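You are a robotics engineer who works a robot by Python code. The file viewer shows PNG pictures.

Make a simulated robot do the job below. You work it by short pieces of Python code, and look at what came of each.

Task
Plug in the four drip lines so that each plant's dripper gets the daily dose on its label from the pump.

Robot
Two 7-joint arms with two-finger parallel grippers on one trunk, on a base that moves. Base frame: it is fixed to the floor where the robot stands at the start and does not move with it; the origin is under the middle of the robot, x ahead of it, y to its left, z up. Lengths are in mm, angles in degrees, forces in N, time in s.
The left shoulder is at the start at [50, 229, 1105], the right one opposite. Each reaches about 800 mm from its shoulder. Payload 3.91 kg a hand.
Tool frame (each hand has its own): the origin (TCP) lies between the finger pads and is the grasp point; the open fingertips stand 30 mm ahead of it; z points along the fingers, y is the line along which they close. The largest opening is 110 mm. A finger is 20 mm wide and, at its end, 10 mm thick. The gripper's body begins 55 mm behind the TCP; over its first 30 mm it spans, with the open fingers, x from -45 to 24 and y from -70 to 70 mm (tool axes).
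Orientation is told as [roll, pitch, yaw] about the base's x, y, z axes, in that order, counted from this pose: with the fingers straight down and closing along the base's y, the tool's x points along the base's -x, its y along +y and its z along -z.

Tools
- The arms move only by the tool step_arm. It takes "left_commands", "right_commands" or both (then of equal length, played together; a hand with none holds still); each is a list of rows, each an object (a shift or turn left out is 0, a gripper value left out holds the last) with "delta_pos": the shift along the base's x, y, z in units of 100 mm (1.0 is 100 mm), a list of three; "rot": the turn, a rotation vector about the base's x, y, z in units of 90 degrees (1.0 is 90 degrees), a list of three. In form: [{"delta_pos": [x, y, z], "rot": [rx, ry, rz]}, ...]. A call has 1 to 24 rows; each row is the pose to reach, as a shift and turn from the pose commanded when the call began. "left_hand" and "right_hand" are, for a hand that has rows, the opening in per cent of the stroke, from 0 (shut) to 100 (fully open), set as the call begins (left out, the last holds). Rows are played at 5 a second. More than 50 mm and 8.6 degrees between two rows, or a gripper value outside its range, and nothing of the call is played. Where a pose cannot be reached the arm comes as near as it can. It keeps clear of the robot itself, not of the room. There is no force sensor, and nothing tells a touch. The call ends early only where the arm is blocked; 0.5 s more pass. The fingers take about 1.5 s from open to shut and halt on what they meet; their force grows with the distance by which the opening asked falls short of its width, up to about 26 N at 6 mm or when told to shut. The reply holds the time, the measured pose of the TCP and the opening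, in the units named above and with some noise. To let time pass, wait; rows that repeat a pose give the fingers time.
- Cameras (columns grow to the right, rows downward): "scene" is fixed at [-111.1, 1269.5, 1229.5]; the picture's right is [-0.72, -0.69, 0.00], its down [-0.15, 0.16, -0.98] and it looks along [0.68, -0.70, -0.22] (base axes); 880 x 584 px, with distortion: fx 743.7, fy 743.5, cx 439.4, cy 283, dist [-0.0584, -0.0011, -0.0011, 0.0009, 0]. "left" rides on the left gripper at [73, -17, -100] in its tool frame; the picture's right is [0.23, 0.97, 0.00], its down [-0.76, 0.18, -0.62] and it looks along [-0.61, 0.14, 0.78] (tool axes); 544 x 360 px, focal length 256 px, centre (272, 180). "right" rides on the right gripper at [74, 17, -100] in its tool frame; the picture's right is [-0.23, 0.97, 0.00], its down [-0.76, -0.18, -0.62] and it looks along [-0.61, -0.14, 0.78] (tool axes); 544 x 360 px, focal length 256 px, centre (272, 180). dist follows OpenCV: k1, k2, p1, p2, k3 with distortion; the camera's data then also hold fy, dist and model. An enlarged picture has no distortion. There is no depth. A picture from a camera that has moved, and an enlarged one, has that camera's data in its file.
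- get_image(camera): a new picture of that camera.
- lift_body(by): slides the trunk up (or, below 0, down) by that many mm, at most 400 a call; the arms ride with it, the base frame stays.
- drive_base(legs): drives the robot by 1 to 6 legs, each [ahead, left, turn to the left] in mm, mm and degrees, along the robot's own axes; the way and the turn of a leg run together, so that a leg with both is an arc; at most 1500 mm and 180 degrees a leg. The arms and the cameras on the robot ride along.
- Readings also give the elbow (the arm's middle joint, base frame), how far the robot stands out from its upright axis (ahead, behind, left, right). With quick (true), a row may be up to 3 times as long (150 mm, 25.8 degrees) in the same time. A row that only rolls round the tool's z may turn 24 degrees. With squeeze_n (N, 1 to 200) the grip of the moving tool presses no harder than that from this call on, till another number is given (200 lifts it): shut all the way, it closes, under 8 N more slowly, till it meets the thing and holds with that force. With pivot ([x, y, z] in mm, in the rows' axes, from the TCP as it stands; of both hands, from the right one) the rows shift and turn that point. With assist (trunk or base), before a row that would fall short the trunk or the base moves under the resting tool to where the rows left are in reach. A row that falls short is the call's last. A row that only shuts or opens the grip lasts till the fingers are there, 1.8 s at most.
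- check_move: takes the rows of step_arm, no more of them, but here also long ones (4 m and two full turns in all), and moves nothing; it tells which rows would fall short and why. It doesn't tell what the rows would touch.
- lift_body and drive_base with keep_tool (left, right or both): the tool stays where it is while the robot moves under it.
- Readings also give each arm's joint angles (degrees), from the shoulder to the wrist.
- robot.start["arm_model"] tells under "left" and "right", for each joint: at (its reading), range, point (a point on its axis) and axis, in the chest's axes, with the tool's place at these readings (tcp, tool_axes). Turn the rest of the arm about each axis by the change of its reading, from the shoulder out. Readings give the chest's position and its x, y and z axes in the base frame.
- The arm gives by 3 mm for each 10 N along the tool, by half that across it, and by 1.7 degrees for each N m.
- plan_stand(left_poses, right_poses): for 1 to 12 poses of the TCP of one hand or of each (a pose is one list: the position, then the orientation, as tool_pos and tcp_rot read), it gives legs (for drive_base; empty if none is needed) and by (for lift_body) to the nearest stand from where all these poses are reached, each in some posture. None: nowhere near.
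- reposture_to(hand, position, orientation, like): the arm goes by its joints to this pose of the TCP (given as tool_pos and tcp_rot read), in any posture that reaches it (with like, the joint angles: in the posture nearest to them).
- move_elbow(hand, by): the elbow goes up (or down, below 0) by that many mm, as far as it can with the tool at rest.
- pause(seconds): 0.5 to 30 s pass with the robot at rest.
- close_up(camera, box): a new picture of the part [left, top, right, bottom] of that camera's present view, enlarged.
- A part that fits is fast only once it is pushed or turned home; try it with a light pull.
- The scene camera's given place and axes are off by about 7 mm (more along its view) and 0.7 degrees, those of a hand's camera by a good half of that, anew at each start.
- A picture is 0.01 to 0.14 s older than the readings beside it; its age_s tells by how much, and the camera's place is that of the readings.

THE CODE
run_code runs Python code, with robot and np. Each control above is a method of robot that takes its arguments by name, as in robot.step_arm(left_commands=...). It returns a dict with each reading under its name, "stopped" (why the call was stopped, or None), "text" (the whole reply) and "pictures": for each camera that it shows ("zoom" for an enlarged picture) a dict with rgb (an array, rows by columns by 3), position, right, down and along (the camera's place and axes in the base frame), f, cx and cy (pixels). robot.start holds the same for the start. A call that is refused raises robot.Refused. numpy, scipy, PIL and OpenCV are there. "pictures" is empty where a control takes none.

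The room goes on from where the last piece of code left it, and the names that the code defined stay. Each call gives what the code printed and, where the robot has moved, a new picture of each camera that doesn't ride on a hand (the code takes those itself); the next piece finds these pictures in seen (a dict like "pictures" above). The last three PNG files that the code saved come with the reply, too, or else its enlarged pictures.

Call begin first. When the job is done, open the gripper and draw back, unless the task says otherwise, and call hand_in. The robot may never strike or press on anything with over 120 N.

Request:
begin()

```text
The code runs in /workdir/runs/start0.
clock: 0.0
left_tool_pos: [306.9, 282.7, 1208.1]
left_tcp_rot: [0.1, 0.0, 0.1]
left_gripper_width: 109.9
left_joint angles: [-3.6, 130.0, 40.5, 107.3, -39.9, 103.7, -139.7]
left_elbow: [78.9, 459.0, 1315.2]
right_tool_pos: [349.8, -38.0, 1143.9]
right_tcp_rot: [0.0, 0.0, 0.0]
right_gripper_width: 110.3
right_joint angles: [109.2, 19.1, -68.5, 100.2, -65.4, 112.5, -90.4]
right_elbow: [329.7, -312.0, 1208.3]
trunk travel left (down, up): [-325.0, 178.0]
robot x, y, heading: [-0.5, 2.3, -0.1]
stands out: [404.0, 295.0, 533.0, 375.0]
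chest position: [0.3, -0.6, 1105.3]
chest axes: [[1.0, 0.0, 0.0], [0.0, 1.0, 0.0], [0.0, 0.0, 1.0]]
at 0 s; pictures: scene
```

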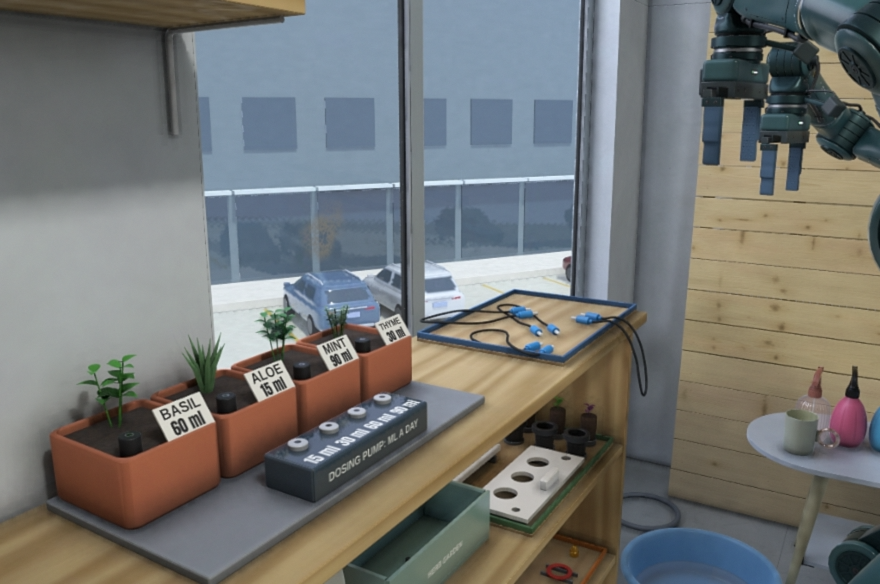

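```python
from PIL import Image
import json
print(robot.start.keys())
print(robot.start.get('arm_model'))
def save(p,name):
    Image.fromarray(np.asarray(p['rgb']).astype('uint8')).save(name)
a=robot.close_up(camera='scene',box=[30,290,470,582]); save(a['pictures']['zoom'],'a.png')
b=robot.close_up(camera='scene',box=[410,260,660,420]); save(b['pictures']['zoom'],'b.png')
l=robot.get_image(camera='left')['pictures']['left']; r=robot.get_image(camera='right')['pictures']['right']
Image.fromarray(np.hstack([l['rgb'],r['rgb']])).save('c.png')
print({k:v for k,v in l.items() if k!='rgb'})
print({k:v for k,v in a['pictures']['zoom'].items() if k!='rgb'})
print(a['pictures']['zoom']['rgb'].shape)
```

```text
dict_keys(['stopped', 'text', 'clock', 'left_tool_pos', 'left_tcp_rot', 'left_gripper_width', 'left_joint angles', 'left_elbow', 'right_tool_pos', 'right_tcp_rot', 'right_gripper_width', 'right_joint angles', 'right_elbow', 'trunk travel left (down, up)', 'robot x, y, heading', 'stands out', 'chest position', 'chest axes', 'pictures', 'arm_model'])
{'left': {'at': [-3.63, 129.98, 40.5, 107.35, -39.85, 103.66, -139.75], 'range': [[-66.0, 170.0], [-23.0, 147.0], [-147.0, 147.0], [2.0, 144.0], [-164.0, 164.0], [-115.0, 115.0], [-172.0, 172.0]], 'point': [[50.0, 164.6, 0.0], [50.0, 229.0, 0.0], [53.8, 300.3, 59.6], [78.4, 458.2, 207.8], [155.2, 410.1, 245.4], [306.6, 282.3, 293.8], [306.6, 282.3, 238.8]], 'axis': [[0.0, -1.0, 0.0], [0.998, 0.0, -0.0633], [-0.0406, -0.7662, -0.6413], [0.6113, 0.4886, -0.6226], [-0.7423, 0.6268, -0.2369], [0.6452, 0.764, 0.0], [-0.0006, 0.0005, 1.0]], 'slides': [False, False, False, False, False, False, False], 'tcp': [306.7, 282.2, 103.8], 'tool_axes': [[-1.0, -0.0013, -0.0006], [-0.0013, 1.0, -0.0005], [0.0006, -0.0005, -1.0]]}, 'right': {'at':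 [109.21, 19.08, -68.54, 100.17, -65.39, 112.51, -90.4], 'range': [[-66.0, 170.0], [-23.0, 147.0], [-147.0, 147.0], [2.0, 144.0], [-164.0, 164.0], [-115.0, 115.0], [-172.0, 172.0]], 'point': [[50.0, -164.6, 0.0], [50.0, -229.0, 0.0], [133.0, -259.4, 28.9], [330.0, -312.7, 105.3], [348.8, -227.4, 149.8], [350.2, -39.0, 228.1], [350.2, -39.0, 173.1]], 'axis': [[0.0, -1.0, 0.0], [0.329, 0.0, -0.9443], [0.8925, -0.3268, 0.3109], [-0.4191, -0.3458, 0.8395], [0.0067, 0.9234, 0.3837], [-1.0, 0.0074, -0.0002], [0.0002, 0.0009, -1.0]], 'slides': [False, False, False, False, False, False, False], 'tcp': [350.2, -38.9, 38.1], 'tool_axes': [[-1.0, 0.0005, -0.0002], [0.0005, 1.0, 0.0009], [0.0002, 0.0009, -1.0]]}}
{'position': array([ 234.2,  263.7, 1307. ]), 'right': array([-0.2279,  0.9737,  0.0027]), 'down': array([0.7623, 0.1767, 0.6226]), 'along': array([ 0.6058,  0.1439, -0.7825]), 'f': 256.5, 'cx': 272.0, 'cy': 180.0, 'age_s': 0.029}
{'position': array([-111.1, 1269.5, 1229.5]), 'right': array([-0.7218, -0.6921,  0.    ]), 'down': array([-0.1499,  0.1563, -0.9763]), 'along': array([ 0.6757, -0.7046, -0.2166]), 'f': 1428.3, 'cx': 816.4, 'cy': -13.6, 'age_s': 0.049}
(580, 880, 3)
at 0 s; pictures: a.png, b.png, c.png
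```

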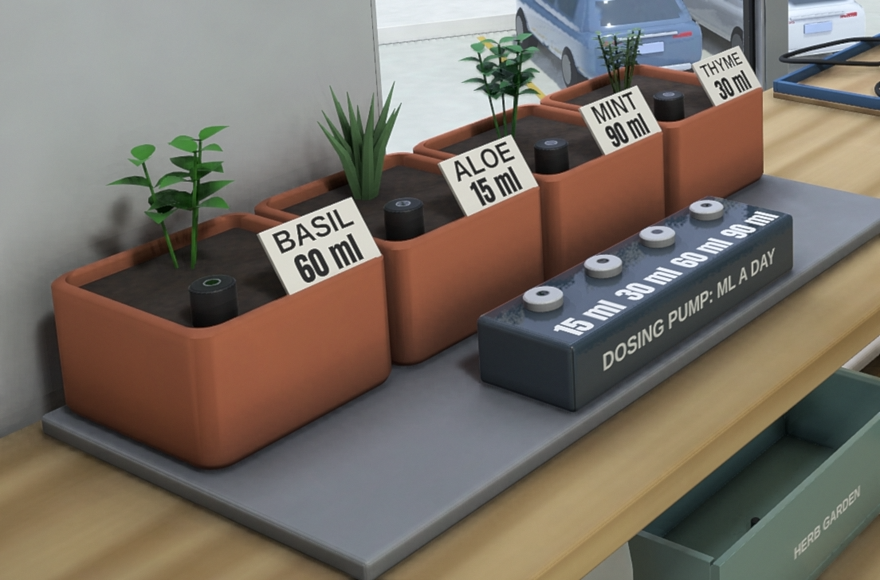

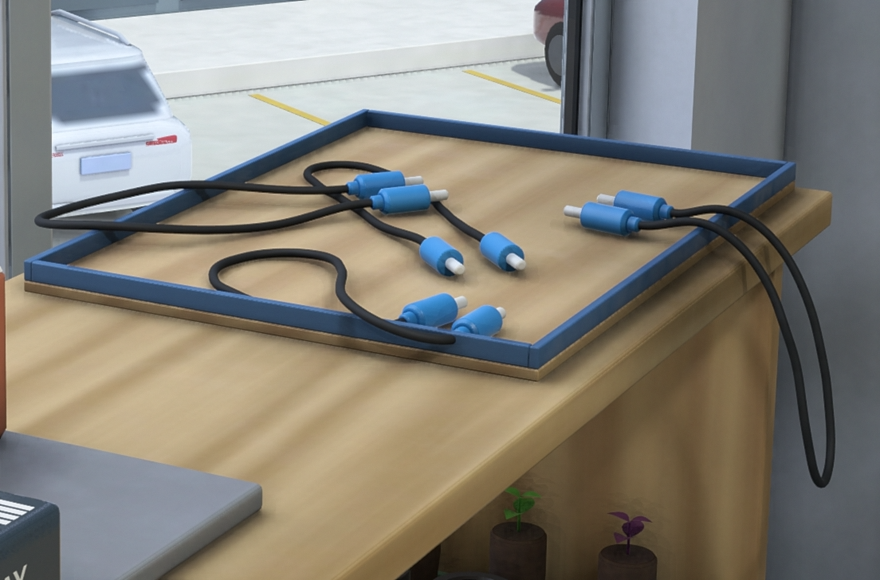

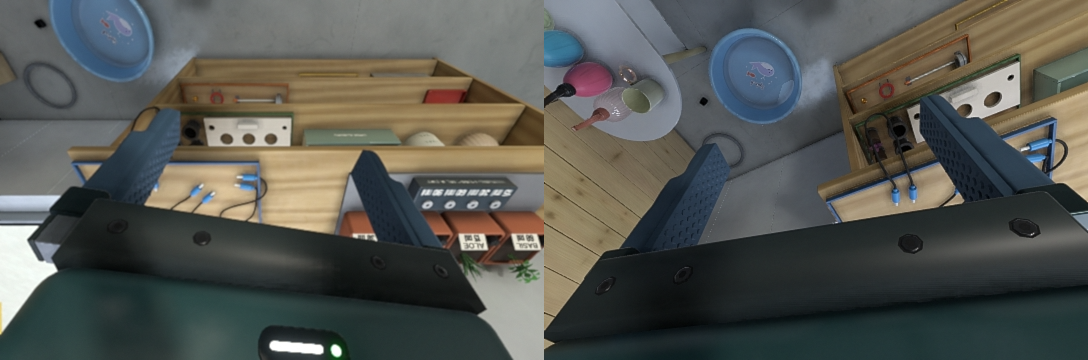

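```python
import time, cv2
from scipy.spatial.transform import Rotation as Rot
np.set_printoptions(precision=1,suppress=True,linewidth=160)
def ray(p,u,v):
    x=(u-p['cx'])/p['f']; y=(v-p['cy'])/p.get('fy',p['f'])
    if p.get('dist') is not None:
        K=np.array([[p['f'],0,p['cx']],[0,p.get('fy',p['f']),p['cy']],[0,0,1]])
        x,y=cv2.undistortPoints(np.array([[[u,v]]],float),K,np.array(p['dist'],float))[0,0]
    d=np.array(p['along'])+x*np.array(p['right'])+y*np.array(p['down'])
    return np.array(p['position'],float),d/np.linalg.norm(d)
def tri(*rs):
    A=np.zeros((3,3));b=np.zeros(3)
    for o,d in rs:
        M=np.eye(3)-np.outer(d,d);A+=M;b+=M@o
    X=np.linalg.solve(A,b)
    return X,[round(float(np.linalg.norm(np.cross(X-o,d))),1) for o,d in rs]
def onz(p,u,v,z):
    o,d=ray(p,u,v);return o+d*(z-o[2])/d[2]
def proj(p,X):
    X=np.array(X,float)-p['position'];z=X@p['along']
    return np.array([p['cx']+p['f']*(X@p['right'])/z,p['cy']+p['f']*(X@p['down'])/z])
A=a['pictures']['zoom'];B=b['pictures']['zoom']
print('out15',tri(ray(A,543,296),ray(l,508,203)))
print('out90',tri(ray(A,706,207),ray(l,427,204)))
print('tray corner',tri(ray(B,533,347),ray(l,259,162),ray(r,1055-544,118)))
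print('tray corner2',tri(ray(B,795,163),ray(l,75,162),ray(r,826-544,198)))
print('plug',tri(ray(B,443,255),ray(l,196,190)))
print({k:v for k,v in robot.start['pictures']['scene'].items() if k!='rgb'})
```

```text
out15 (array([493.3, 854.4, 900.2]), [1.7, 1.7])
out90 (array([542.3, 692.3, 892.1]), [1.4, 1.4])
tray corner (array([537.4, 310.4, 858.4]), [3.8, 3.2, 3.1])
tray corner2 (array([625.5, -77.4, 857. ]), [5.6, 7.3, 3.5])
plug (array([676.1, 180.1, 839.1]), [6.6, 6.6])
{'position': array([-111.1, 1269.5, 1229.5]), 'right': array([-0.7, -0.7,  0. ]), 'down': array([-0.1,  0.2, -1. ]), 'along': array([ 0.7, -0.7, -0.2]), 'f': 743.7, 'cx': 439.4, 'cy': 283.0, 'fy': 743.5, 'dist': array([-0.1, -0. , -0. ,  0. ,  0. ]), 'model': 'radial', 'age_s': 0.049}
at 0 s; pictures: none, as the robot has not moved
```

```python
S=robot.start['pictures']['scene']
np.set_printoptions(precision=2,suppress=True,linewidth=160)
print('basin ctr',tri(ray(l,108,25),ray(r,757-544,76)))
for uv in [(757-544,29),(710-544,76),(757-544,123),(803-544,76)]: print(onz(r,*uv,130))
print('counter floor edge',onz(l,193,59,0),onz(l,436,60,0))
print('counter top edge',onz(l,68,148,835),onz(l,300,147,835),onz(l,540,147,835))
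z=robot.close_up(camera='left',box=[0,0,272,180]);save(z['pictures']['zoom'],'a.png')
z=robot.close_up(camera='left',box=[272,0,544,180]);save(z['pictures']['zoom'],'b.png')
z=robot.close_up(camera='scene',box=[580,350,880,584]);save(z['pictures']['zoom'],'c.png')
print(z['text'])
```

```text
basin ctr (array([ 540.83, -341.91,  107.14]), [5.7, 5.7])
[ 379.66 -272.63  130.  ]
[ 496.56 -527.51  130.  ]
[ 742.94 -413.87  130.  ]
[ 585.04 -147.47  130.  ]
counter floor edge [618.14 -26.75   0.  ] [ 360.33 1097.36    0.  ]
counter top edge [612.95 -93.48 835.  ] [498.5 388.2 835. ] [382.21 888.72 835.  ]
2.38 times; it has an f, cx and cy of its own
at 0 s; pictures: a.png, b.png, c.png
```

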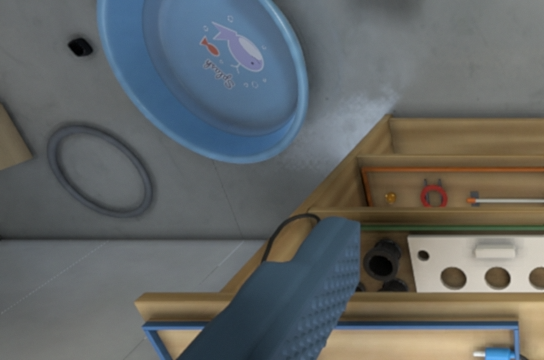

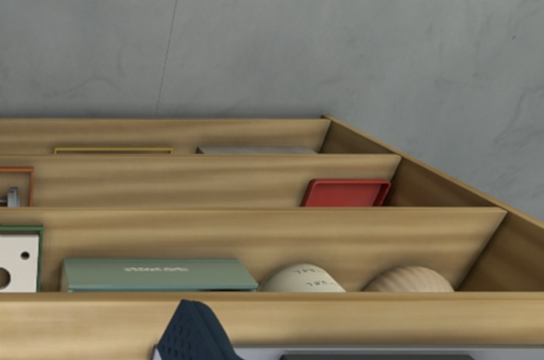

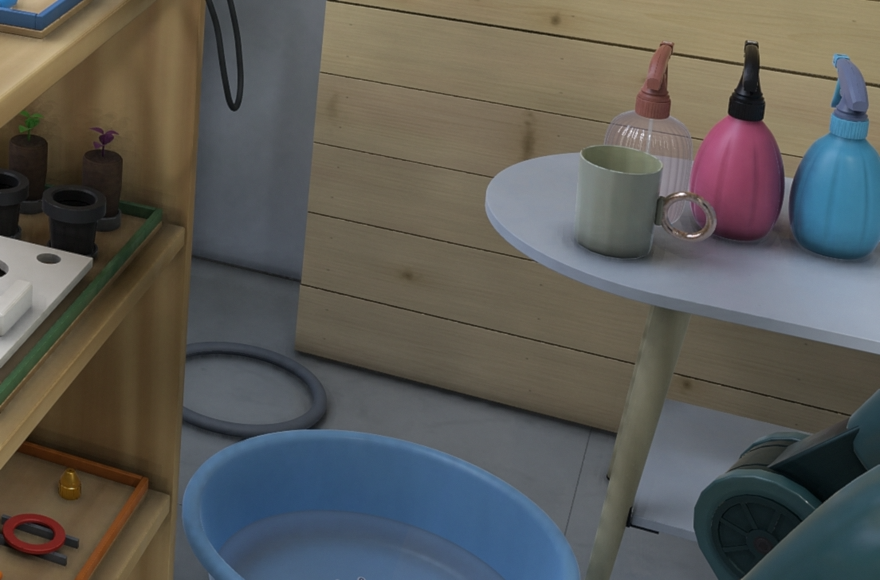

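```python
R0=np.diag([-1.,1,-1])
TH=13.0
C=Rot.from_euler('z',TH,degrees=True).as_matrix()   # counter frame (u into counter, v left)
def W(u,v=None,z=None): return C@np.array(u if v is None else [u,v,z],float)
def Cn(X): return C.T@np.array(X,float)
def rpy2R(e): return Rot.from_euler('xyz',e,degrees=True).as_matrix()@R0
def R2rpy(R): return Rot.from_matrix(R@R0.T).as_euler('xyz',degrees=True)
ST={}
def upd(res):
    for k,v in res.items():
        if k not in('pictures','text'): ST[k]=v
    return res
upd(robot.start)
def pose(h): return np.array(ST[h+'_tool_pos'],float),rpy2R(ST[h+'_tcp_rot'])
def ori(yaw,tilt=0,roll=0):
    # yaw (counter frame) = heading of tool -x at tilt 0 ; tilt>0 leans the fingers toward that heading
    return Rot.from_euler('z',TH+yaw,degrees=True).as_matrix()@Rot.from_euler('y',-tilt,degrees=True).as_matrix()@Rot.from_euler('x',roll,degrees=True).as_matrix()@R0
def show():
    for h in('left','right'):
        p,R=pose(h);print(h,'uvz',Cn(p).round(1),'rpyC',R2rpy(C.T@R).round(1),'w',ST[h+'_gripper_width'],'elb',Cn(ST[h+'_elbow']).round(0),'q',np.round(ST[h+'_joint angles']).astype(int))
    b=ST['robot x, y, heading'];print('base',Cn([b[0],b[1],0])[:2].round(0),round(b[2]-TH,1),'chest z',ST['chest position'][2],'t',ST['clock'],'stopped',ST.get('stopped'))
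res=upd(robot.drive_base(legs=[[0,130,13]]));print(res['text']);show()
```

```text
clock: 1.9
left_tool_pos: [222.3, 471.5, 1207.8]
left_tcp_rot: [0.0, 0.0, 12.9]
left_gripper_width: 109.9
left_joint angles: [-3.6, 130.0, 40.5, 107.4, -39.8, 103.6, -139.7]
left_elbow: [-38.7, 595.5, 1314.8]
right_tool_pos: [335.6, 168.8, 1143.3]
right_tcp_rot: [0.1, 0.0, 12.8]
right_gripper_width: 110.3
right_joint angles: [109.2, 19.1, -68.5, 100.2, -65.4, 112.5, -90.4]
right_elbow: [379.1, -101.1, 1209.8]
trunk travel left (down, up): [-325.0, 178.0]
robot x, y, heading: [-15.0, 129.1, 12.8]
stands out: [404.0, 295.0, 532.0, 376.0]
chest position: [-14.8, 128.9, 1104.8]
chest axes: [[0.9749, 0.2227, -0.0001], [-0.2227, 0.9749, 0.0005], [0.0002, -0.0005, 1.0]]
left uvz [ 322.7  409.4 1207.8] rpyC [ 0.   0.  -0.1] w 109.9 elb [  96.  589. 1315.] q [  -4  130   40  107  -40  104 -140]
right uvz [ 365.    89.  1143.3] rpyC [ 0.1  0.  -0.2] w 110.3 elb [ 347. -184. 1210.] q [109  19 -68 100 -65 112 -90]
base [ 14. 129.] -0.2 chest z 1104.8 t 1.9 stopped None
at 2 s; pictures: scene
```

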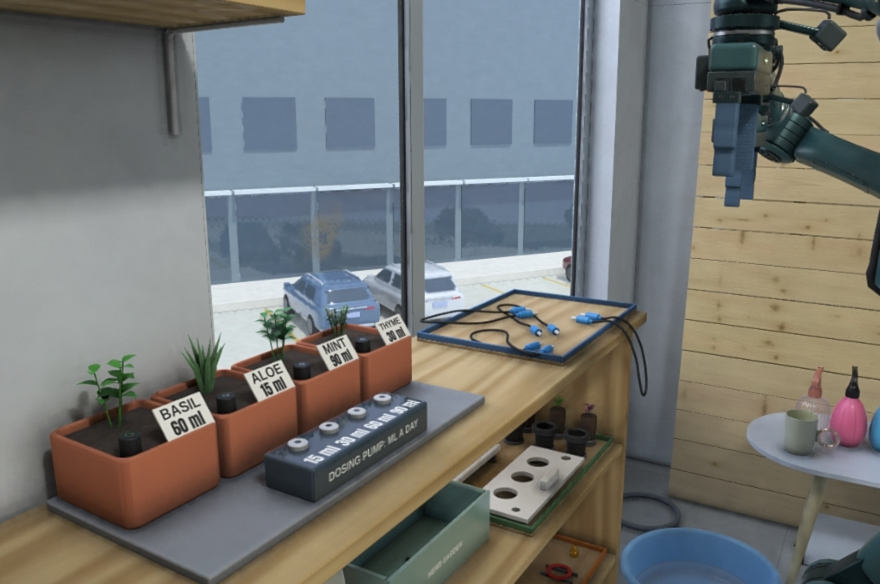

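```python
def mkrows(p0,Rs,p1,R1,n):
    rv=Rot.from_matrix(R1@Rs.T).as_rotvec()
    return [{'delta_pos':list((p1-p0)*(i/n)/100),'rot':list(np.degrees(rv)*(i/n)/90)} for i in range(1,n+1)]
def chk(h,uvz,R=None):
    p0,Rs=pose(h);p1=W(uvz);R1=Rs if R is None else R
    r_=robot.check_move(**{h+'_commands':mkrows(p0,Rs,p1,R1,8)});return r_['text']
def go(h,uvz=None,R=None,grip=None,step=35,astep=7,verbose=True,**kw):
    for it in range(4):
        p0,Rs=pose(h);p1=p0 if uvz is None else W(uvz);R1=Rs if R is None else R
        if uvz is None: uvz=Cn(p0)
        if R is None: R=R1
        ang=np.degrees(Rot.from_matrix(R1@Rs.T).magnitude())
        n=int(max(1,np.ceil(np.linalg.norm(p1-p0)/step),np.ceil(ang/astep)))
        rows=mkrows(p0,Rs,p1,R1,n)
        args={h+'_commands':rows[:24]};args.update(kw)
        if grip is not None: args[h+'_hand']=grip
        res=upd(robot.step_arm(**args))
        if res['stopped']: print('STOPPED',res['stopped']);break
        if n<=24: break
    p,Rr=pose(h);e=np.linalg.norm(p-p1);ea=np.degrees(Rot.from_matrix(R1@Rr.T).magnitude())
    if e>3 or ea>1.5: print('off by',round(e,1),round(ea,1),res['text'][-400:])
    return res
def rel(h,d=(0,0,0),n=1,grip=None,rot=(0,0,0),**kw):
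    d=W(d);rot=W(rot)
    rows=[{'delta_pos':list(d*(i/n)/100),'rot':list(rot*(i/n)/90)} for i in range(1,n+1)]
    args={h+'_commands':rows};args.update(kw)
    if grip is not None: args[h+'_hand']=grip
    res=upd(robot.step_arm(**args))
    if res['stopped']: print('STOPPED',res['stopped'])
    return res
PICS={}
def snap(cam,name=None,box=None,fn=None):
    if box is None: res=robot.get_image(camera=cam);p=res['pictures'][cam]
    else: res=robot.close_up(camera=cam,box=box);p=res['pictures']['zoom']
    p=dict(p);p['cam']=cam
    if cam!='scene': p['tool']=pose(cam)
    if name: PICS[name]=p
    if fn: save(p,fn)
    return p
def big(p,fn,s=2):
    im=Image.fromarray(p['rgb']);im.resize((im.width*s,im.height*s),Image.BICUBIC).save(fn)
print(chk('right',[660,0,1090],ori(0,0)))
res=go('right',[660,0,1090],ori(0,0));show()
p=snap('right','t1');big(p,'a.png')
print(robot.get_image(camera='right').keys())
```

```text
right hand would fall short: row 8 (row 8: the arm is stretched; short by 21.0 mm and 0.0 degrees; the last pose is in reach with the trunk moved by 100.0 mm; with assist the robot looks for a place from which the rows are in reach)
off by 20.3 0.1 the arm can: row 9 (row 9: the arm is stretched; short by 23.0 mm and 0.0 degrees)
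right joints allow a turn about the tool's z of: [340.0, -10.0]
trunk travel left (down, up): [-325.0, 178.0]
robot x, y, heading: [-15.1, 129.4, 12.8]
stands out: [670.0, 295.0, 533.0, 295.0]
chest position: [-14.5, 129.4, 1104.9]
chest axes: [[0.9748, 0.223, -0.0001], [-0.223, 0.9748, -0.0001], [0.0, 0.0001, 1.0]]
left uvz [ 322.8  410.8 1208.8] rpyC [0. 0. 0.] w 109.9 elb [  96.  589. 1315.] q [  -4  130   40  107  -40  104 -140]
right uvz [ 640.7    5.8 1092.9] rpyC [ 0.1  0.  -0.1] w 110.3 elb [ 357.  -53. 1196.] q [ 108   -5  -97   10  -79  106 -164]
base [ 14. 129.] -0.2 chest z 1104.9 t 4.3 stopped None
dict_keys(['stopped', 'text', 'taken', 'pictures'])
at 4 s; pictures: scene, a.png
```

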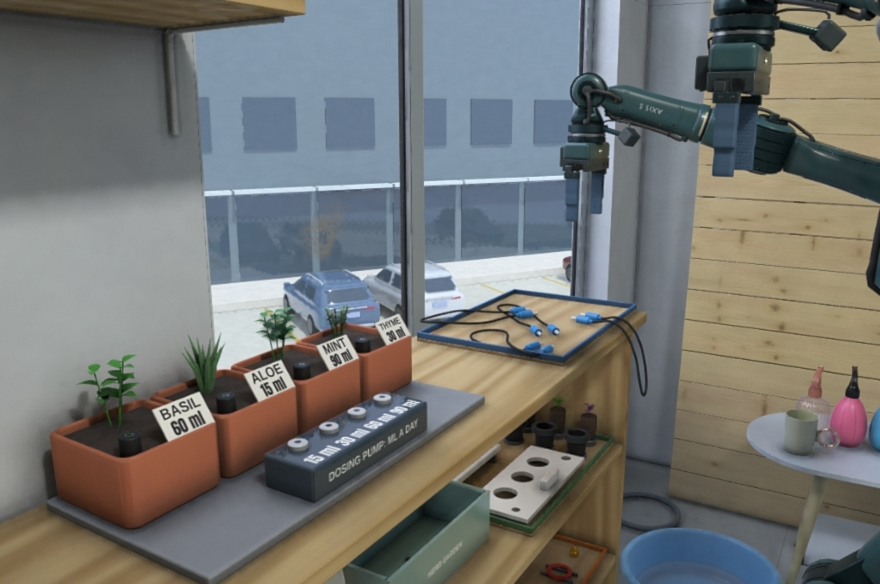

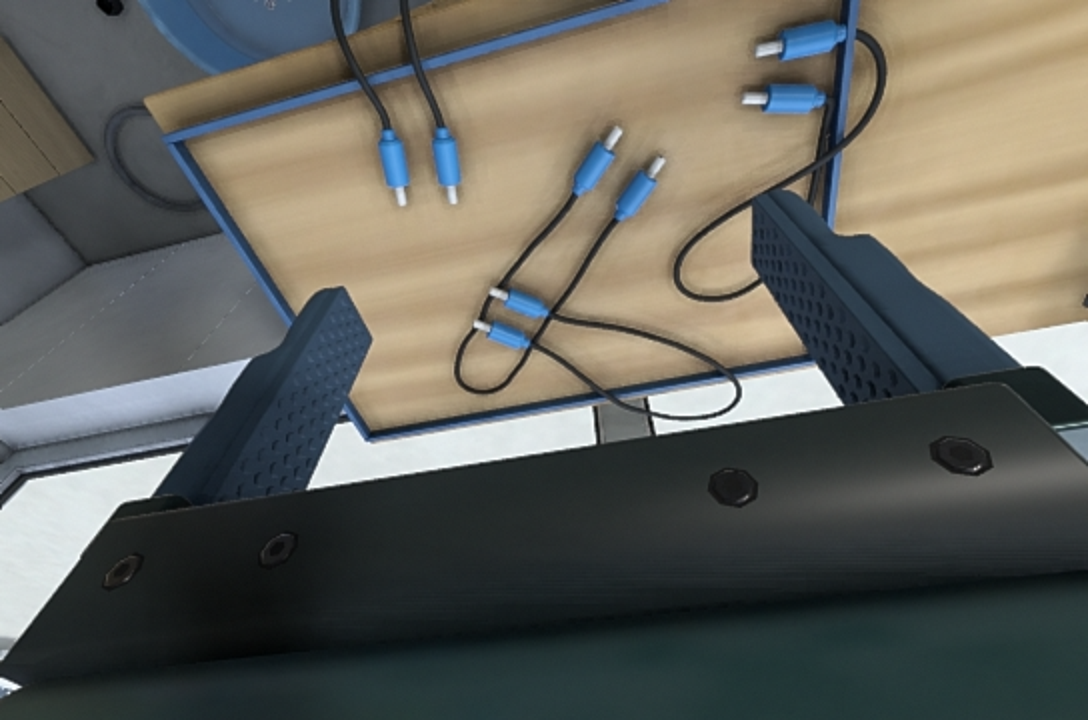

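```python
res=upd(robot.drive_base(legs=[[150,0,0]],keep_tool='right'));show()
p=snap('right','t1b')
z1=snap('right','t1z',box=[160,0,480,212],fn='a.png')
go('right',[600,60,1120],ori(13,0));p=snap('right','t2');big(p,'b.png')
go('right',[720,40,1030],ori(13,0));p=snap('right','t3');big(p,'c.png');show()
```

```text
left uvz [ 476.4  412.5 1209. ] rpyC [0. 0. 0.] w 109.9 elb [ 248.  585. 1314.] q [  -4  130   40  107  -40  104 -140]
right uvz [ 644.7    6.3 1094.6] rpyC [ 0.1 -0.1 -0.1] w 110.3 elb [ 475. -231. 1223.] q [ 115   29  -93   86  -69  100 -122]
base [171. 132.] 0.0 chest z 1106.5 t 8.1 stopped None
off by 3.3 0.3 7.3, 23.6, -88.0, 89.9, -64.8, 102.3, -123.3]
right_elbow: [511.8, -95.4, 1240.4]
right joints allow a turn about the tool's z of: [330.0, -50.0]
trunk travel left (down, up): [-325.0, 178.0]
robot x, y, heading: [137.3, 166.9, 13.0]
stands out: [476.0, 295.0, 533.0, 394.0]
chest position: [137.1, 164.2, 1106.5]
chest axes: [[0.9746, 0.2239, -0.0001], [-0.2239, 0.9746, 0.0001], [0.0002, 0.0, 1.0]]
off by 5.8 0.5  [105.4, 17.3, -95.1, 65.9, -76.2, 95.9, -144.6]
right_elbow: [535.8, -54.2, 1183.4]
right joints allow a turn about the tool's z of: [330.0, -20.0]
trunk travel left (down, up): [-325.0, 178.0]
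robot x, y, heading: [137.3, 166.9, 13.0]
stands out: [601.0, 295.0, 533.0, 368.0]
chest position: [136.9, 164.2, 1106.8]
chest axes: [[0.9746, 0.2239, 0.0001], [-0.2239, 0.9746, 0.0], [-0.0001, 0.0, 1.0]]
left uvz [ 477.5  411.1 1208.6] rpyC [0. 0. 0.] w 109.9 elb [ 248.  585. 1314.] q [  -4  130   40  107  -40  104 -140]
right uvz [ 723.3   36.2 1027. ] rpyC [-0.   0.4 13.3] w 110.3 elb [ 510. -173. 1183.] q [ 105   17  -95   66  -76   96 -145]
base [171. 132.] 0.0 chest z 1106.8 t 10.6 stopped None
at 11 s; pictures: scene, a.png, b.png, c.png
```

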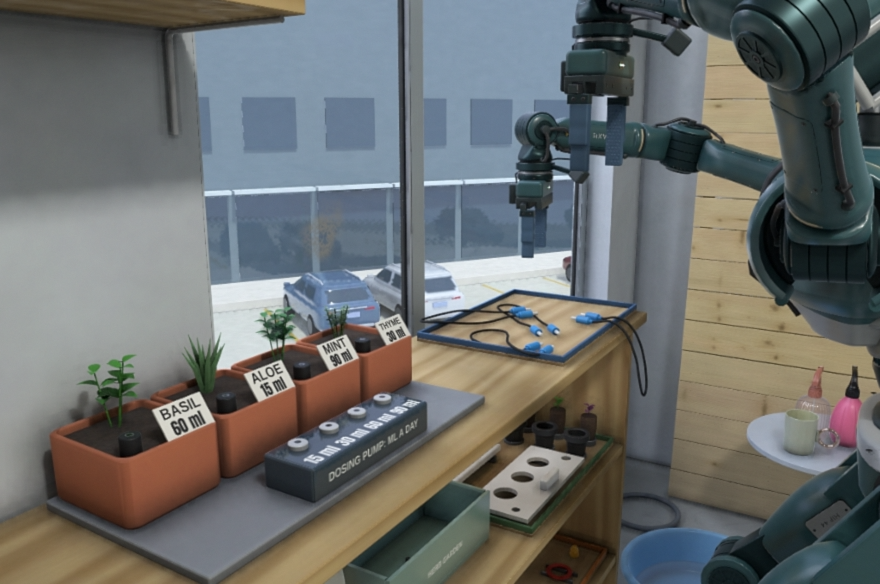

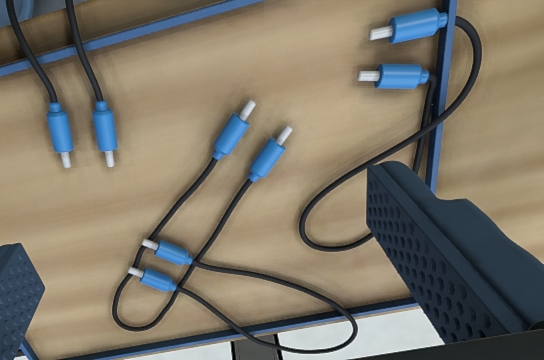

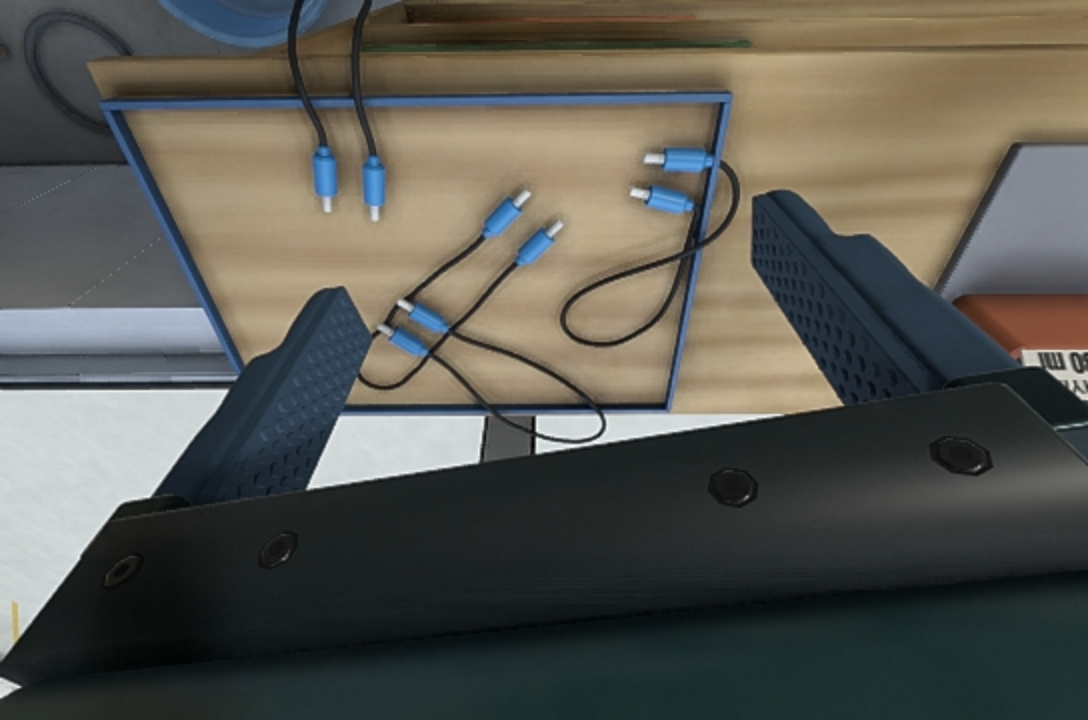

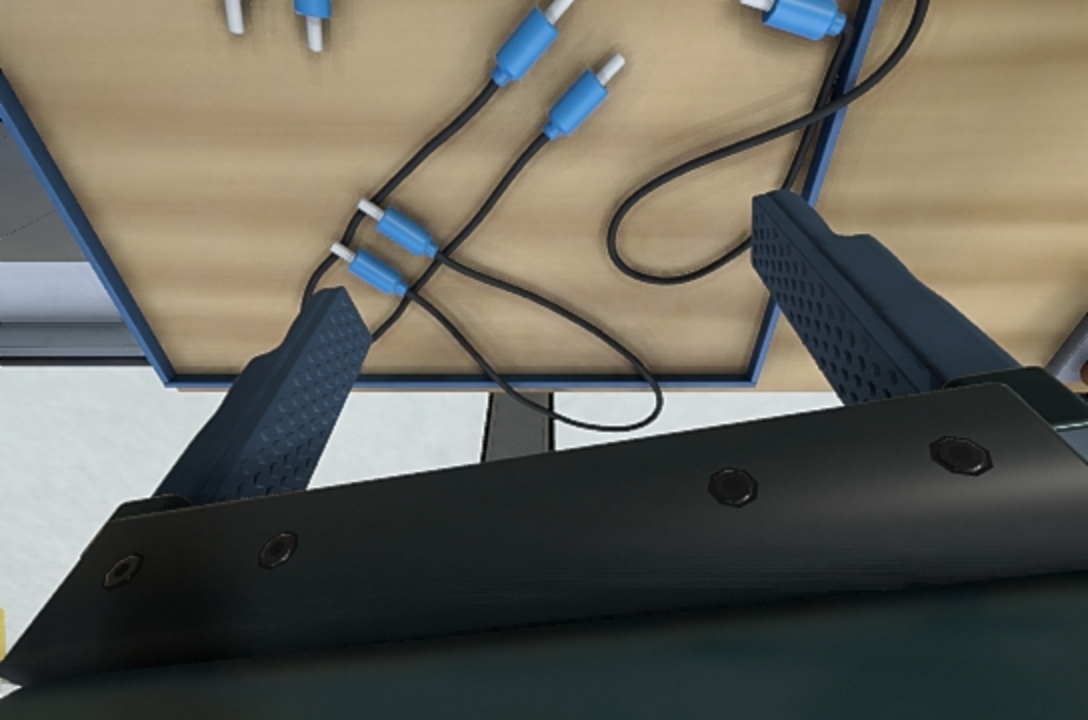

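```python
res=upd(robot.pause(seconds=1));show()
t1,t2,t3=PICS['t1'],PICS['t2'],PICS['t3']
def T(*obs):
    X,e=tri(*[ray(p,u,v) for p,u,v in obs]);return Cn(X).round(1),e
print('back-left corner',T((t2,670/2,411/2),(t3,755/2,385/2),(B,28,263)))
print('front-left corner',T((t2,730/2,94/2),(B,533,347)))
print('front-right corner',T((t2,103/2,102/2),(t1,165/2,138/2),(B,795,163)))
print('B1',T((t1,594/2,168/2),(t2,503/2,217/2),(t3,527/2,45/2),(B,502,250)))
print('B2',T((t1,636/2,194/2),(t2,534/2,247/2),(t3,578/2,103/2),(B,442,255)))
print('C1',T((t1,526/2,304/2),(t2,427/2,317/2),(t3,404/2,231/2),(B,407,199)))
print('C2',T((t1,506/2,335/2),(t2,405/2,340/2),(t3,375/2,273/2),(B,380,184)))
def onu(p,uu,vv,u):
    o,d=ray(p,uu,vv);o=Cn(o);d=Cn(d);return o+d*(u-o[0])/d[0]
for uw in (930,960):
    br=onu(S,170,29,uw);print('bracket',br, 'shelf front corner',Cn(onz(S,305,14,br[2])))
print('counter back',Cn(onz(S,0,522,835)),Cn(onz(t2,900/2,414/2,835)),Cn(onz(t2,900/2,46/2,835)))
```

```text
left uvz [ 477.6  411.  1208.5] rpyC [0. 0. 0.] w 109.9 elb [ 248.  585. 1314.] q [  -4  130   40  107  -40  104 -140]
right uvz [ 722.5   36.  1029.1] rpyC [-0.1  0.3 13. ] w 110.3 elb [ 513. -174. 1183.] q [ 106   17  -95   66  -76   96 -144]
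base [171. 132.] 0.0 chest z 1106.8 t 11.6 stopped None
back-left corner (array([875.2, 179.5, 859.5]), [4.0, 5.8, 9.8])
front-left corner (array([595.7, 178.2, 854.5]), [2.8, 2.8])
front-right corner (array([ 598.9, -234.9,  851. ]), [3.3, 3.9, 7.1])
B1 (array([678.7,  26.9, 853.5]), [4.1, 3.1, 1.5, 8.5])
B2 (array([702.5,  50.9, 854. ]), [3.9, 3.8, 2.1, 8.9])
C1 (array([767. , -43.1, 855.8]), [5.6, 3.3, 3.4, 11.4])
C2 (array([792.9, -65.7, 855.6]), [4.6, 2.2, 4.1, 10.2])
bracket [ 930.    632.41 1336.71] shelf front corner [ 712.13  638.32 1336.71]
bracket [ 960.    607.32 1340.98] shelf front corner [ 733.45  613.47 1340.98]
counter back [897.22 922.99 835.  ] [910.09 433.4  835.  ] [574.67 289.77 835.  ]
at 12 s; pictures: scene
```

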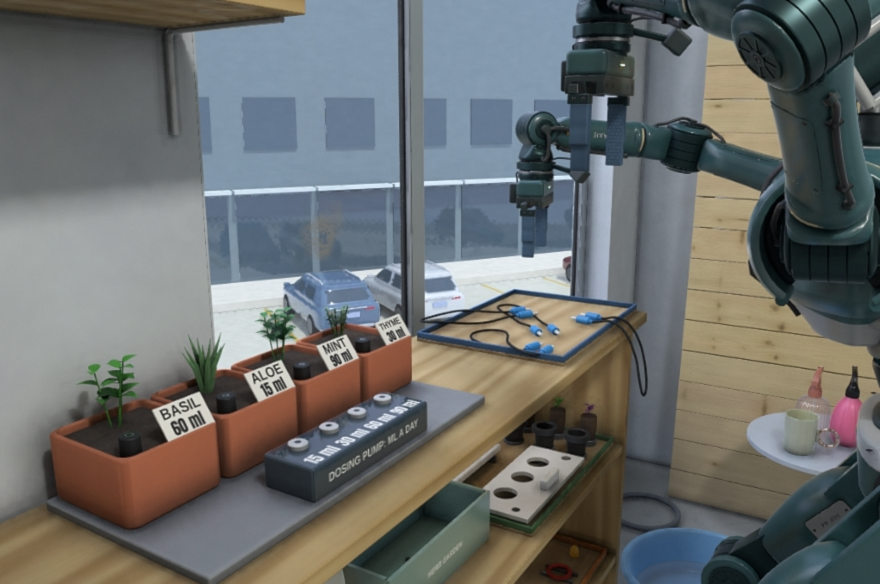

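```python
go('right',[560,-20,1080],ori(0,0))
print(chk('left',[540,330,1090],ori(0,0)))
go('left',[540,330,1090],ori(0,0));show()
res=upd(robot.drive_base(legs=[[0,480,0]]));show()
big(snap('left','p1'),'a.png');big(snap('right','p2'),'b.png')
```

```text
off by 5.4 0.7  [115.9, 40.4, -90.2, 108.7, -66.0, 99.1, -110.4]
right_elbow: [494.6, -177.5, 1214.1]
right joints allow a turn about the tool's z of: [310.0, -60.0]
trunk travel left (down, up): [-325.0, 178.0]
robot x, y, heading: [137.3, 166.9, 13.0]
stands out: [437.0, 295.0, 533.0, 473.0]
chest position: [137.1, 164.2, 1107.0]
chest axes: [[0.9746, 0.224, -0.0001], [-0.224, 0.9746, 0.0], [0.0001, 0.0, 1.0]]
every row is in reach
left uvz [ 539.4  329.  1091.3] rpyC [0.1 0.  0. ] w 109.9 elb [ 342.  552. 1317.] q [ -27  139   47  114  -48   81 -129]
right uvz [ 562.6  -14.9 1080. ] rpyC [-0.2 -0.1  0.1] w 110.3 elb [ 446. -287. 1215.] q [ 116   40  -90  108  -66   99 -110]
base [171. 132.] 0.0 chest z 1106.9 t 14.6 stopped None
left uvz [ 538.2  807.6 1091.9] rpyC [-0.  -0.1  0.6] w 109.9 elb [ 337. 1025. 1314.] q [ -26  139   47  114  -48   81 -129]
right uvz [ 561.5  463.5 1079.6] rpyC [-0.2 -0.1  0.6] w 110.3 elb [ 446.  190. 1215.] q [ 116   40  -90  108  -66   99 -110]
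base [171. 601.] 0.6 chest z 1105.9 t 19.1 stopped None
at 19 s; pictures: scene, a.png, b.png
```

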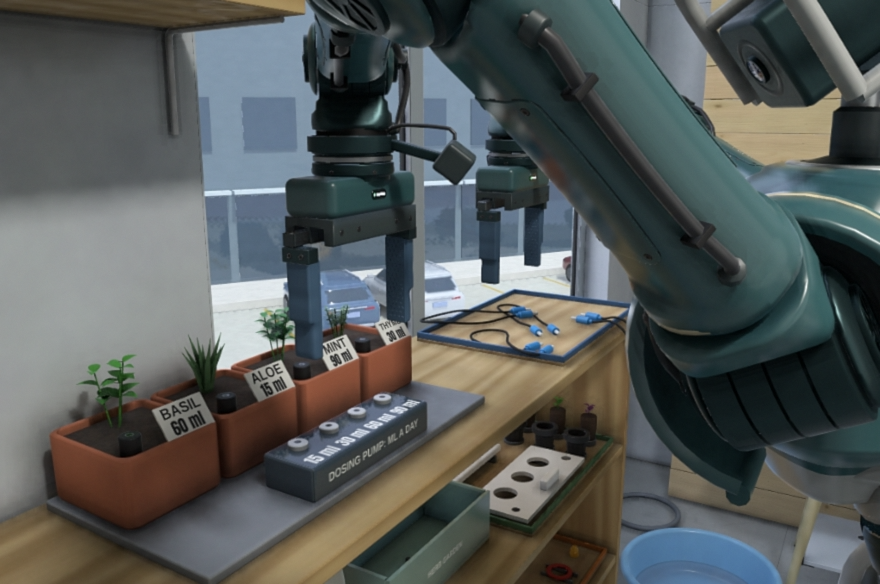

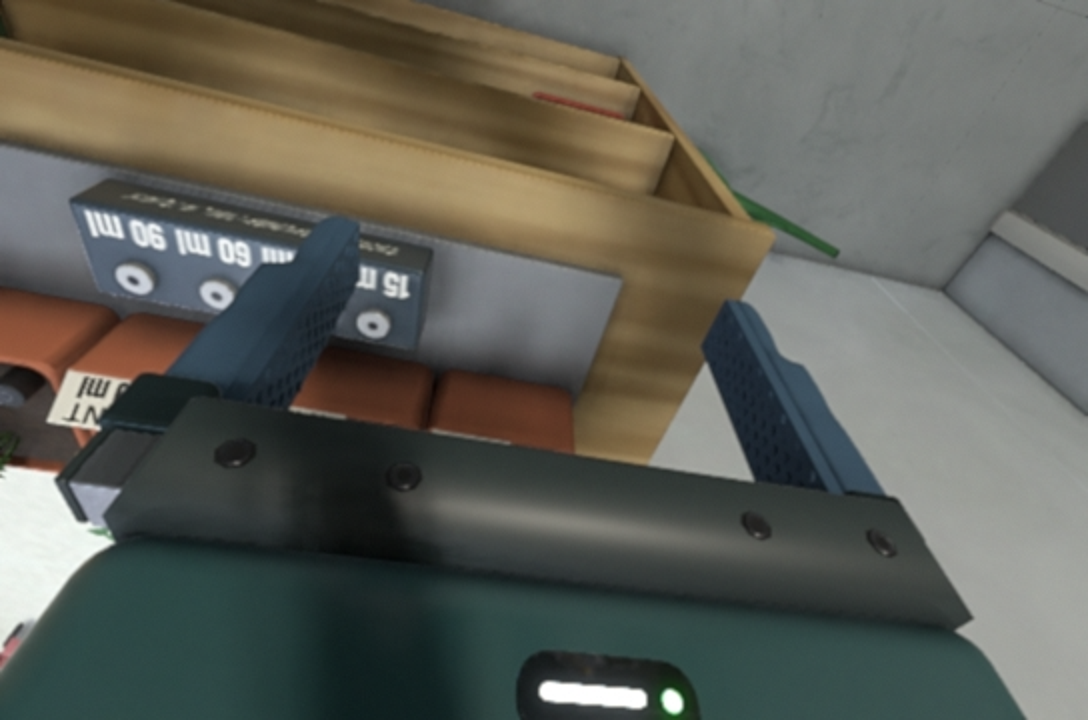

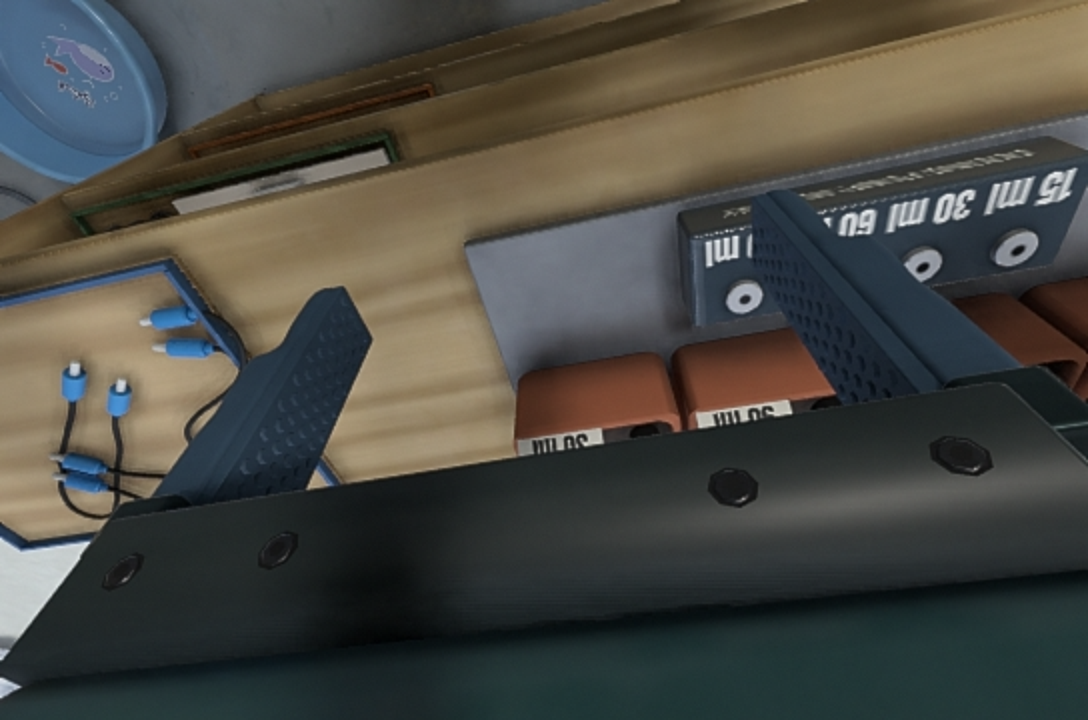

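```python
go('right',[520,330,1080],ori(0,0))
print(chk('left',[650,660,1050],ori(-13,20)))
go('left',[650,660,1050],ori(-13,20));upd(robot.pause(seconds=0.5));show()
p=snap('left','p3');big(p,'a.png')
snap('scene',box=[100,400,170,470],fn='b.png')
snap('scene',box=[275,410,355,470],fn='c.png')
```

```text
left hand would fall short: row 7, 8 (row 7: joint 1, 2 at its end (1 is at the shoulder); short by 26.0 mm and 3.0 degrees; another posture of the arm reaches the last pose; with assist the robot looks for a place from which the rows are in reach)
off by 53.5 6.6 [117.1, 65.9, -88.1, 118.8, -66.8, 107.5, -122.9]
right_elbow: [320.3, 177.0, 1170.1]
left joints allow a turn about the tool's z of: [50.0, -290.0]
trunk travel left (down, up): [-326.0, 177.0]
robot x, y, heading: [31.4, 623.5, 13.6]
stands out: [480.0, 295.0, 440.0, 566.0]
chest position: [27.8, 625.2, 1105.6]
chest axes: [[0.9725, 0.233, 0.0006], [-0.233, 0.9725, 0.0], [-0.0006, -0.0002, 1.0]]
left uvz [ 617.3  699.9 1062.8] rpyC [ -0.6 -14.4  -9.3] w 109.9 elb [ 464.  987. 1215.] q [ -66  147   87  106  -80   88 -117]
right uvz [ 520.7  329.8 1079. ] rpyC [0.  0.  0.1] w 110.3 elb [ 352.  100. 1170.] q [ 117   66  -88  119  -67  108 -123]
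base [171. 600.] 0.6 chest z 1105.5 t 22.3 stopped None
at 22 s; pictures: scene, a.png, b.png, c.png
```

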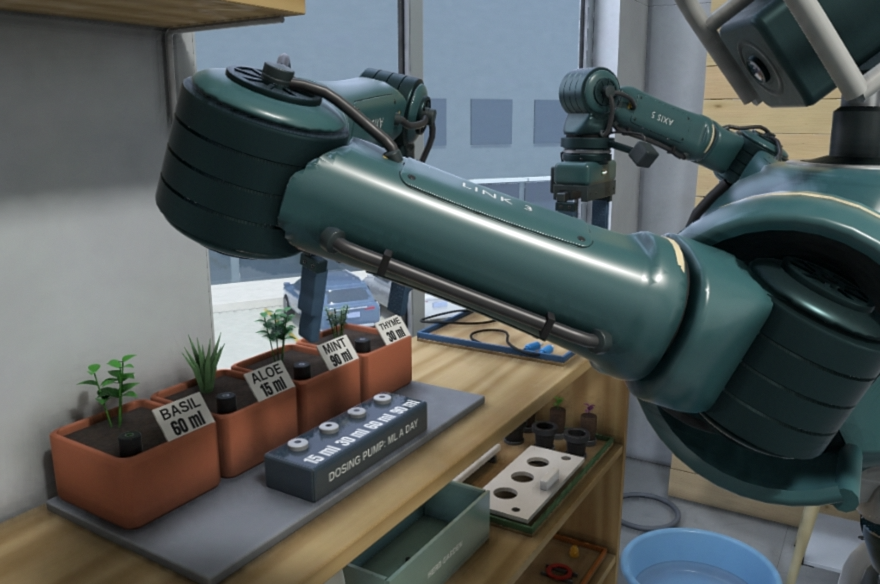

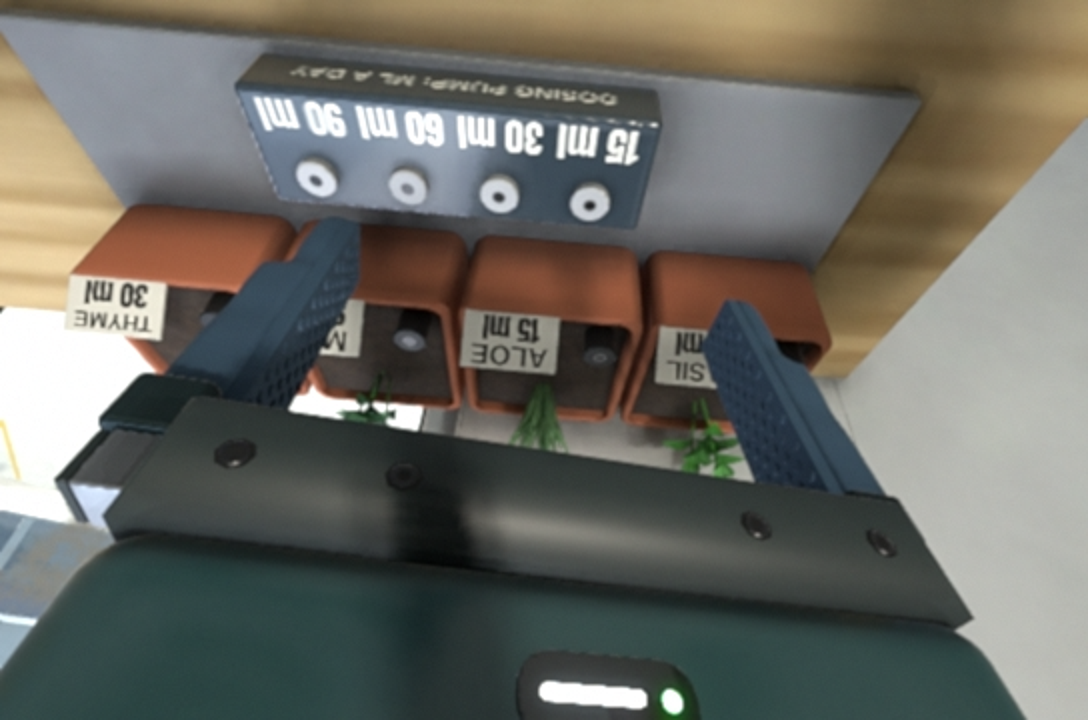

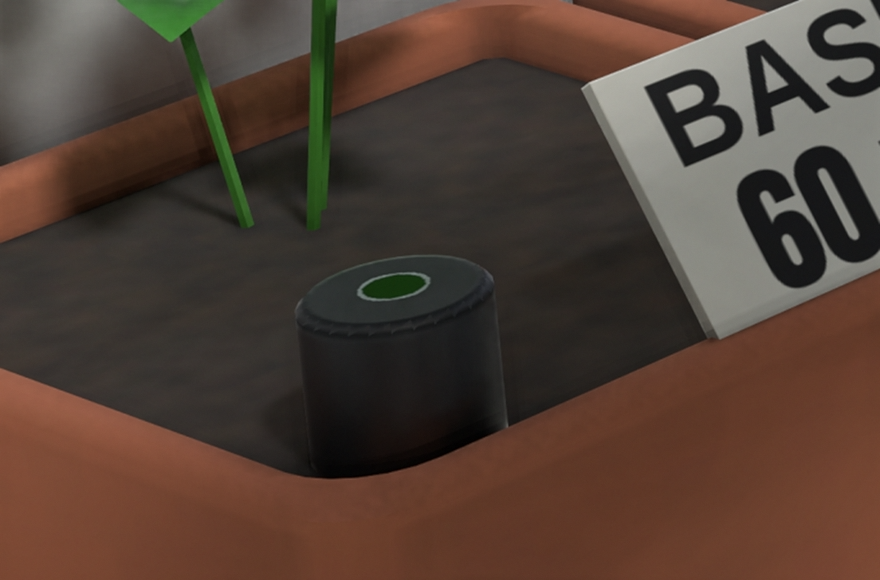

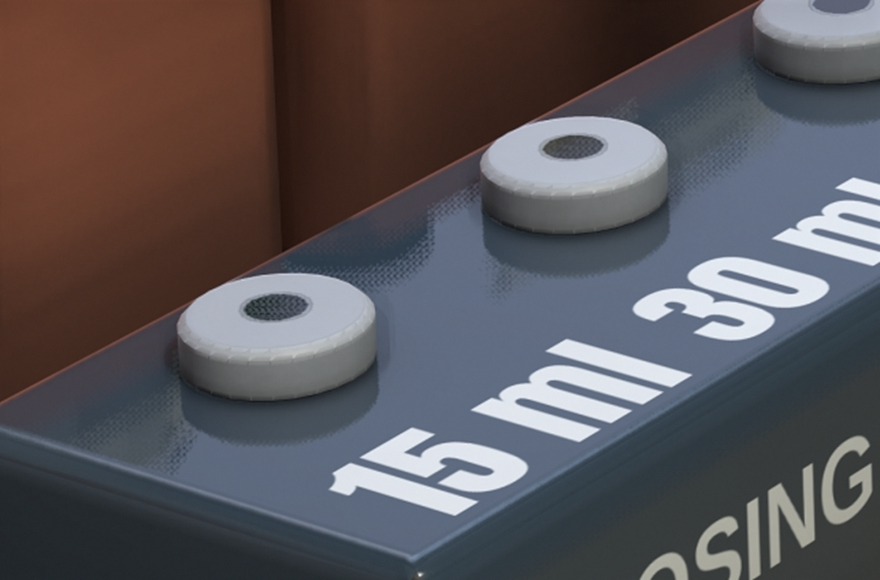

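```python
AM=robot.start['arm_model']
def fk(h,q,allp=False):
    m=AM[h];Rr=np.eye(3);t=np.zeros(3);pts=[];axs=[]
    for i in range(7):
        a_=np.array(m['axis'][i]);a_/=np.linalg.norm(a_);p_=np.array(m['point'][i])
        pts.append(Rr@p_+t);axs.append(Rr@a_)
        Ri=Rot.from_rotvec(a_*np.radians(q[i]-m['at'][i])).as_matrix()
        t=t+Rr@(p_-Ri@p_);Rr=Rr@Ri
    P=Rr@np.array(m['tcp'])+t;Rt=Rr@np.array(m['tool_axes']).T
    return (P,Rt,pts,axs) if allp else (P,Rt)
def chest(): return np.array(ST['chest position']),np.array(ST['chest axes']).T
for h in('left','right'):
    cp,cR=chest();P,Rt=fk(h,ST[h+'_joint angles']);print(cp+cR@P-pose(h)[0],np.degrees(Rot.from_matrix(cR@Rt@pose(h)[1].T).magnitude()))
go('left',[540,800,1100],ori(0,0));show()
res=upd(robot.drive_base(legs=[[-150,-60,0]]));show()
p,R=pose('left')
try:
    res=upd(robot.reposture_to(hand='left',position=list(W(390,720,1100)),orientation=list(R2rpy(ori(0,10))),like=[110,40,-85,105,-65,100,-105]))
except robot.Refused as e: print('refused',e)
show()
```

```text
[-0.72 -0.68 -0.46] 0.062006495677747554
[-0.08 -1.    0.23] 0.08862948169848166
left uvz [ 540.5  802.  1101.8] rpyC [ 0.   0.2 -0.2] w 109.9 elb [ 380. 1053. 1251.] q [ -47  132   74  112  -58   96 -120]
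right uvz [ 520.6  329.4 1079.4] rpyC [0.  0.  0.1] w 110.3 elb [ 352.  103. 1172.] q [ 117   66  -88  119  -67  108 -123]
base [171. 600.] 0.6 chest z 1103.4 t 23.5 stopped None
left uvz [ 395.   743.1 1102.5] rpyC [ 0.1  0.2 -0.2] w 109.9 elb [ 233.  992. 1250.] q [ -47  132   74  112  -58   96 -120]
right uvz [ 374.7  270.1 1079. ] rpyC [0.  0.  0.1] w 110.3 elb [ 202.   44. 1170.] q [ 117   66  -88  119  -67  108 -123]
base [ 24. 540.] 0.5 chest z 1103.8 t 25.2 stopped None
left uvz [ 389.   719.6 1099.8] rpyC [  0.2 -10.1   0.1] w 109.9 elb [ 262.  992. 1209.] q [ 119   48  -85  119  -70  100 -108]
right uvz [ 374.1  270.1 1079.3] rpyC [0.  0.  0.1] w 110.3 elb [ 205.   40. 1171.] q [ 117   66  -88  118  -66  108 -123]
base [ 23. 540.] 0.5 chest z 1102.2 t 31.0 stopped None
at 31 s; pictures: scene
```

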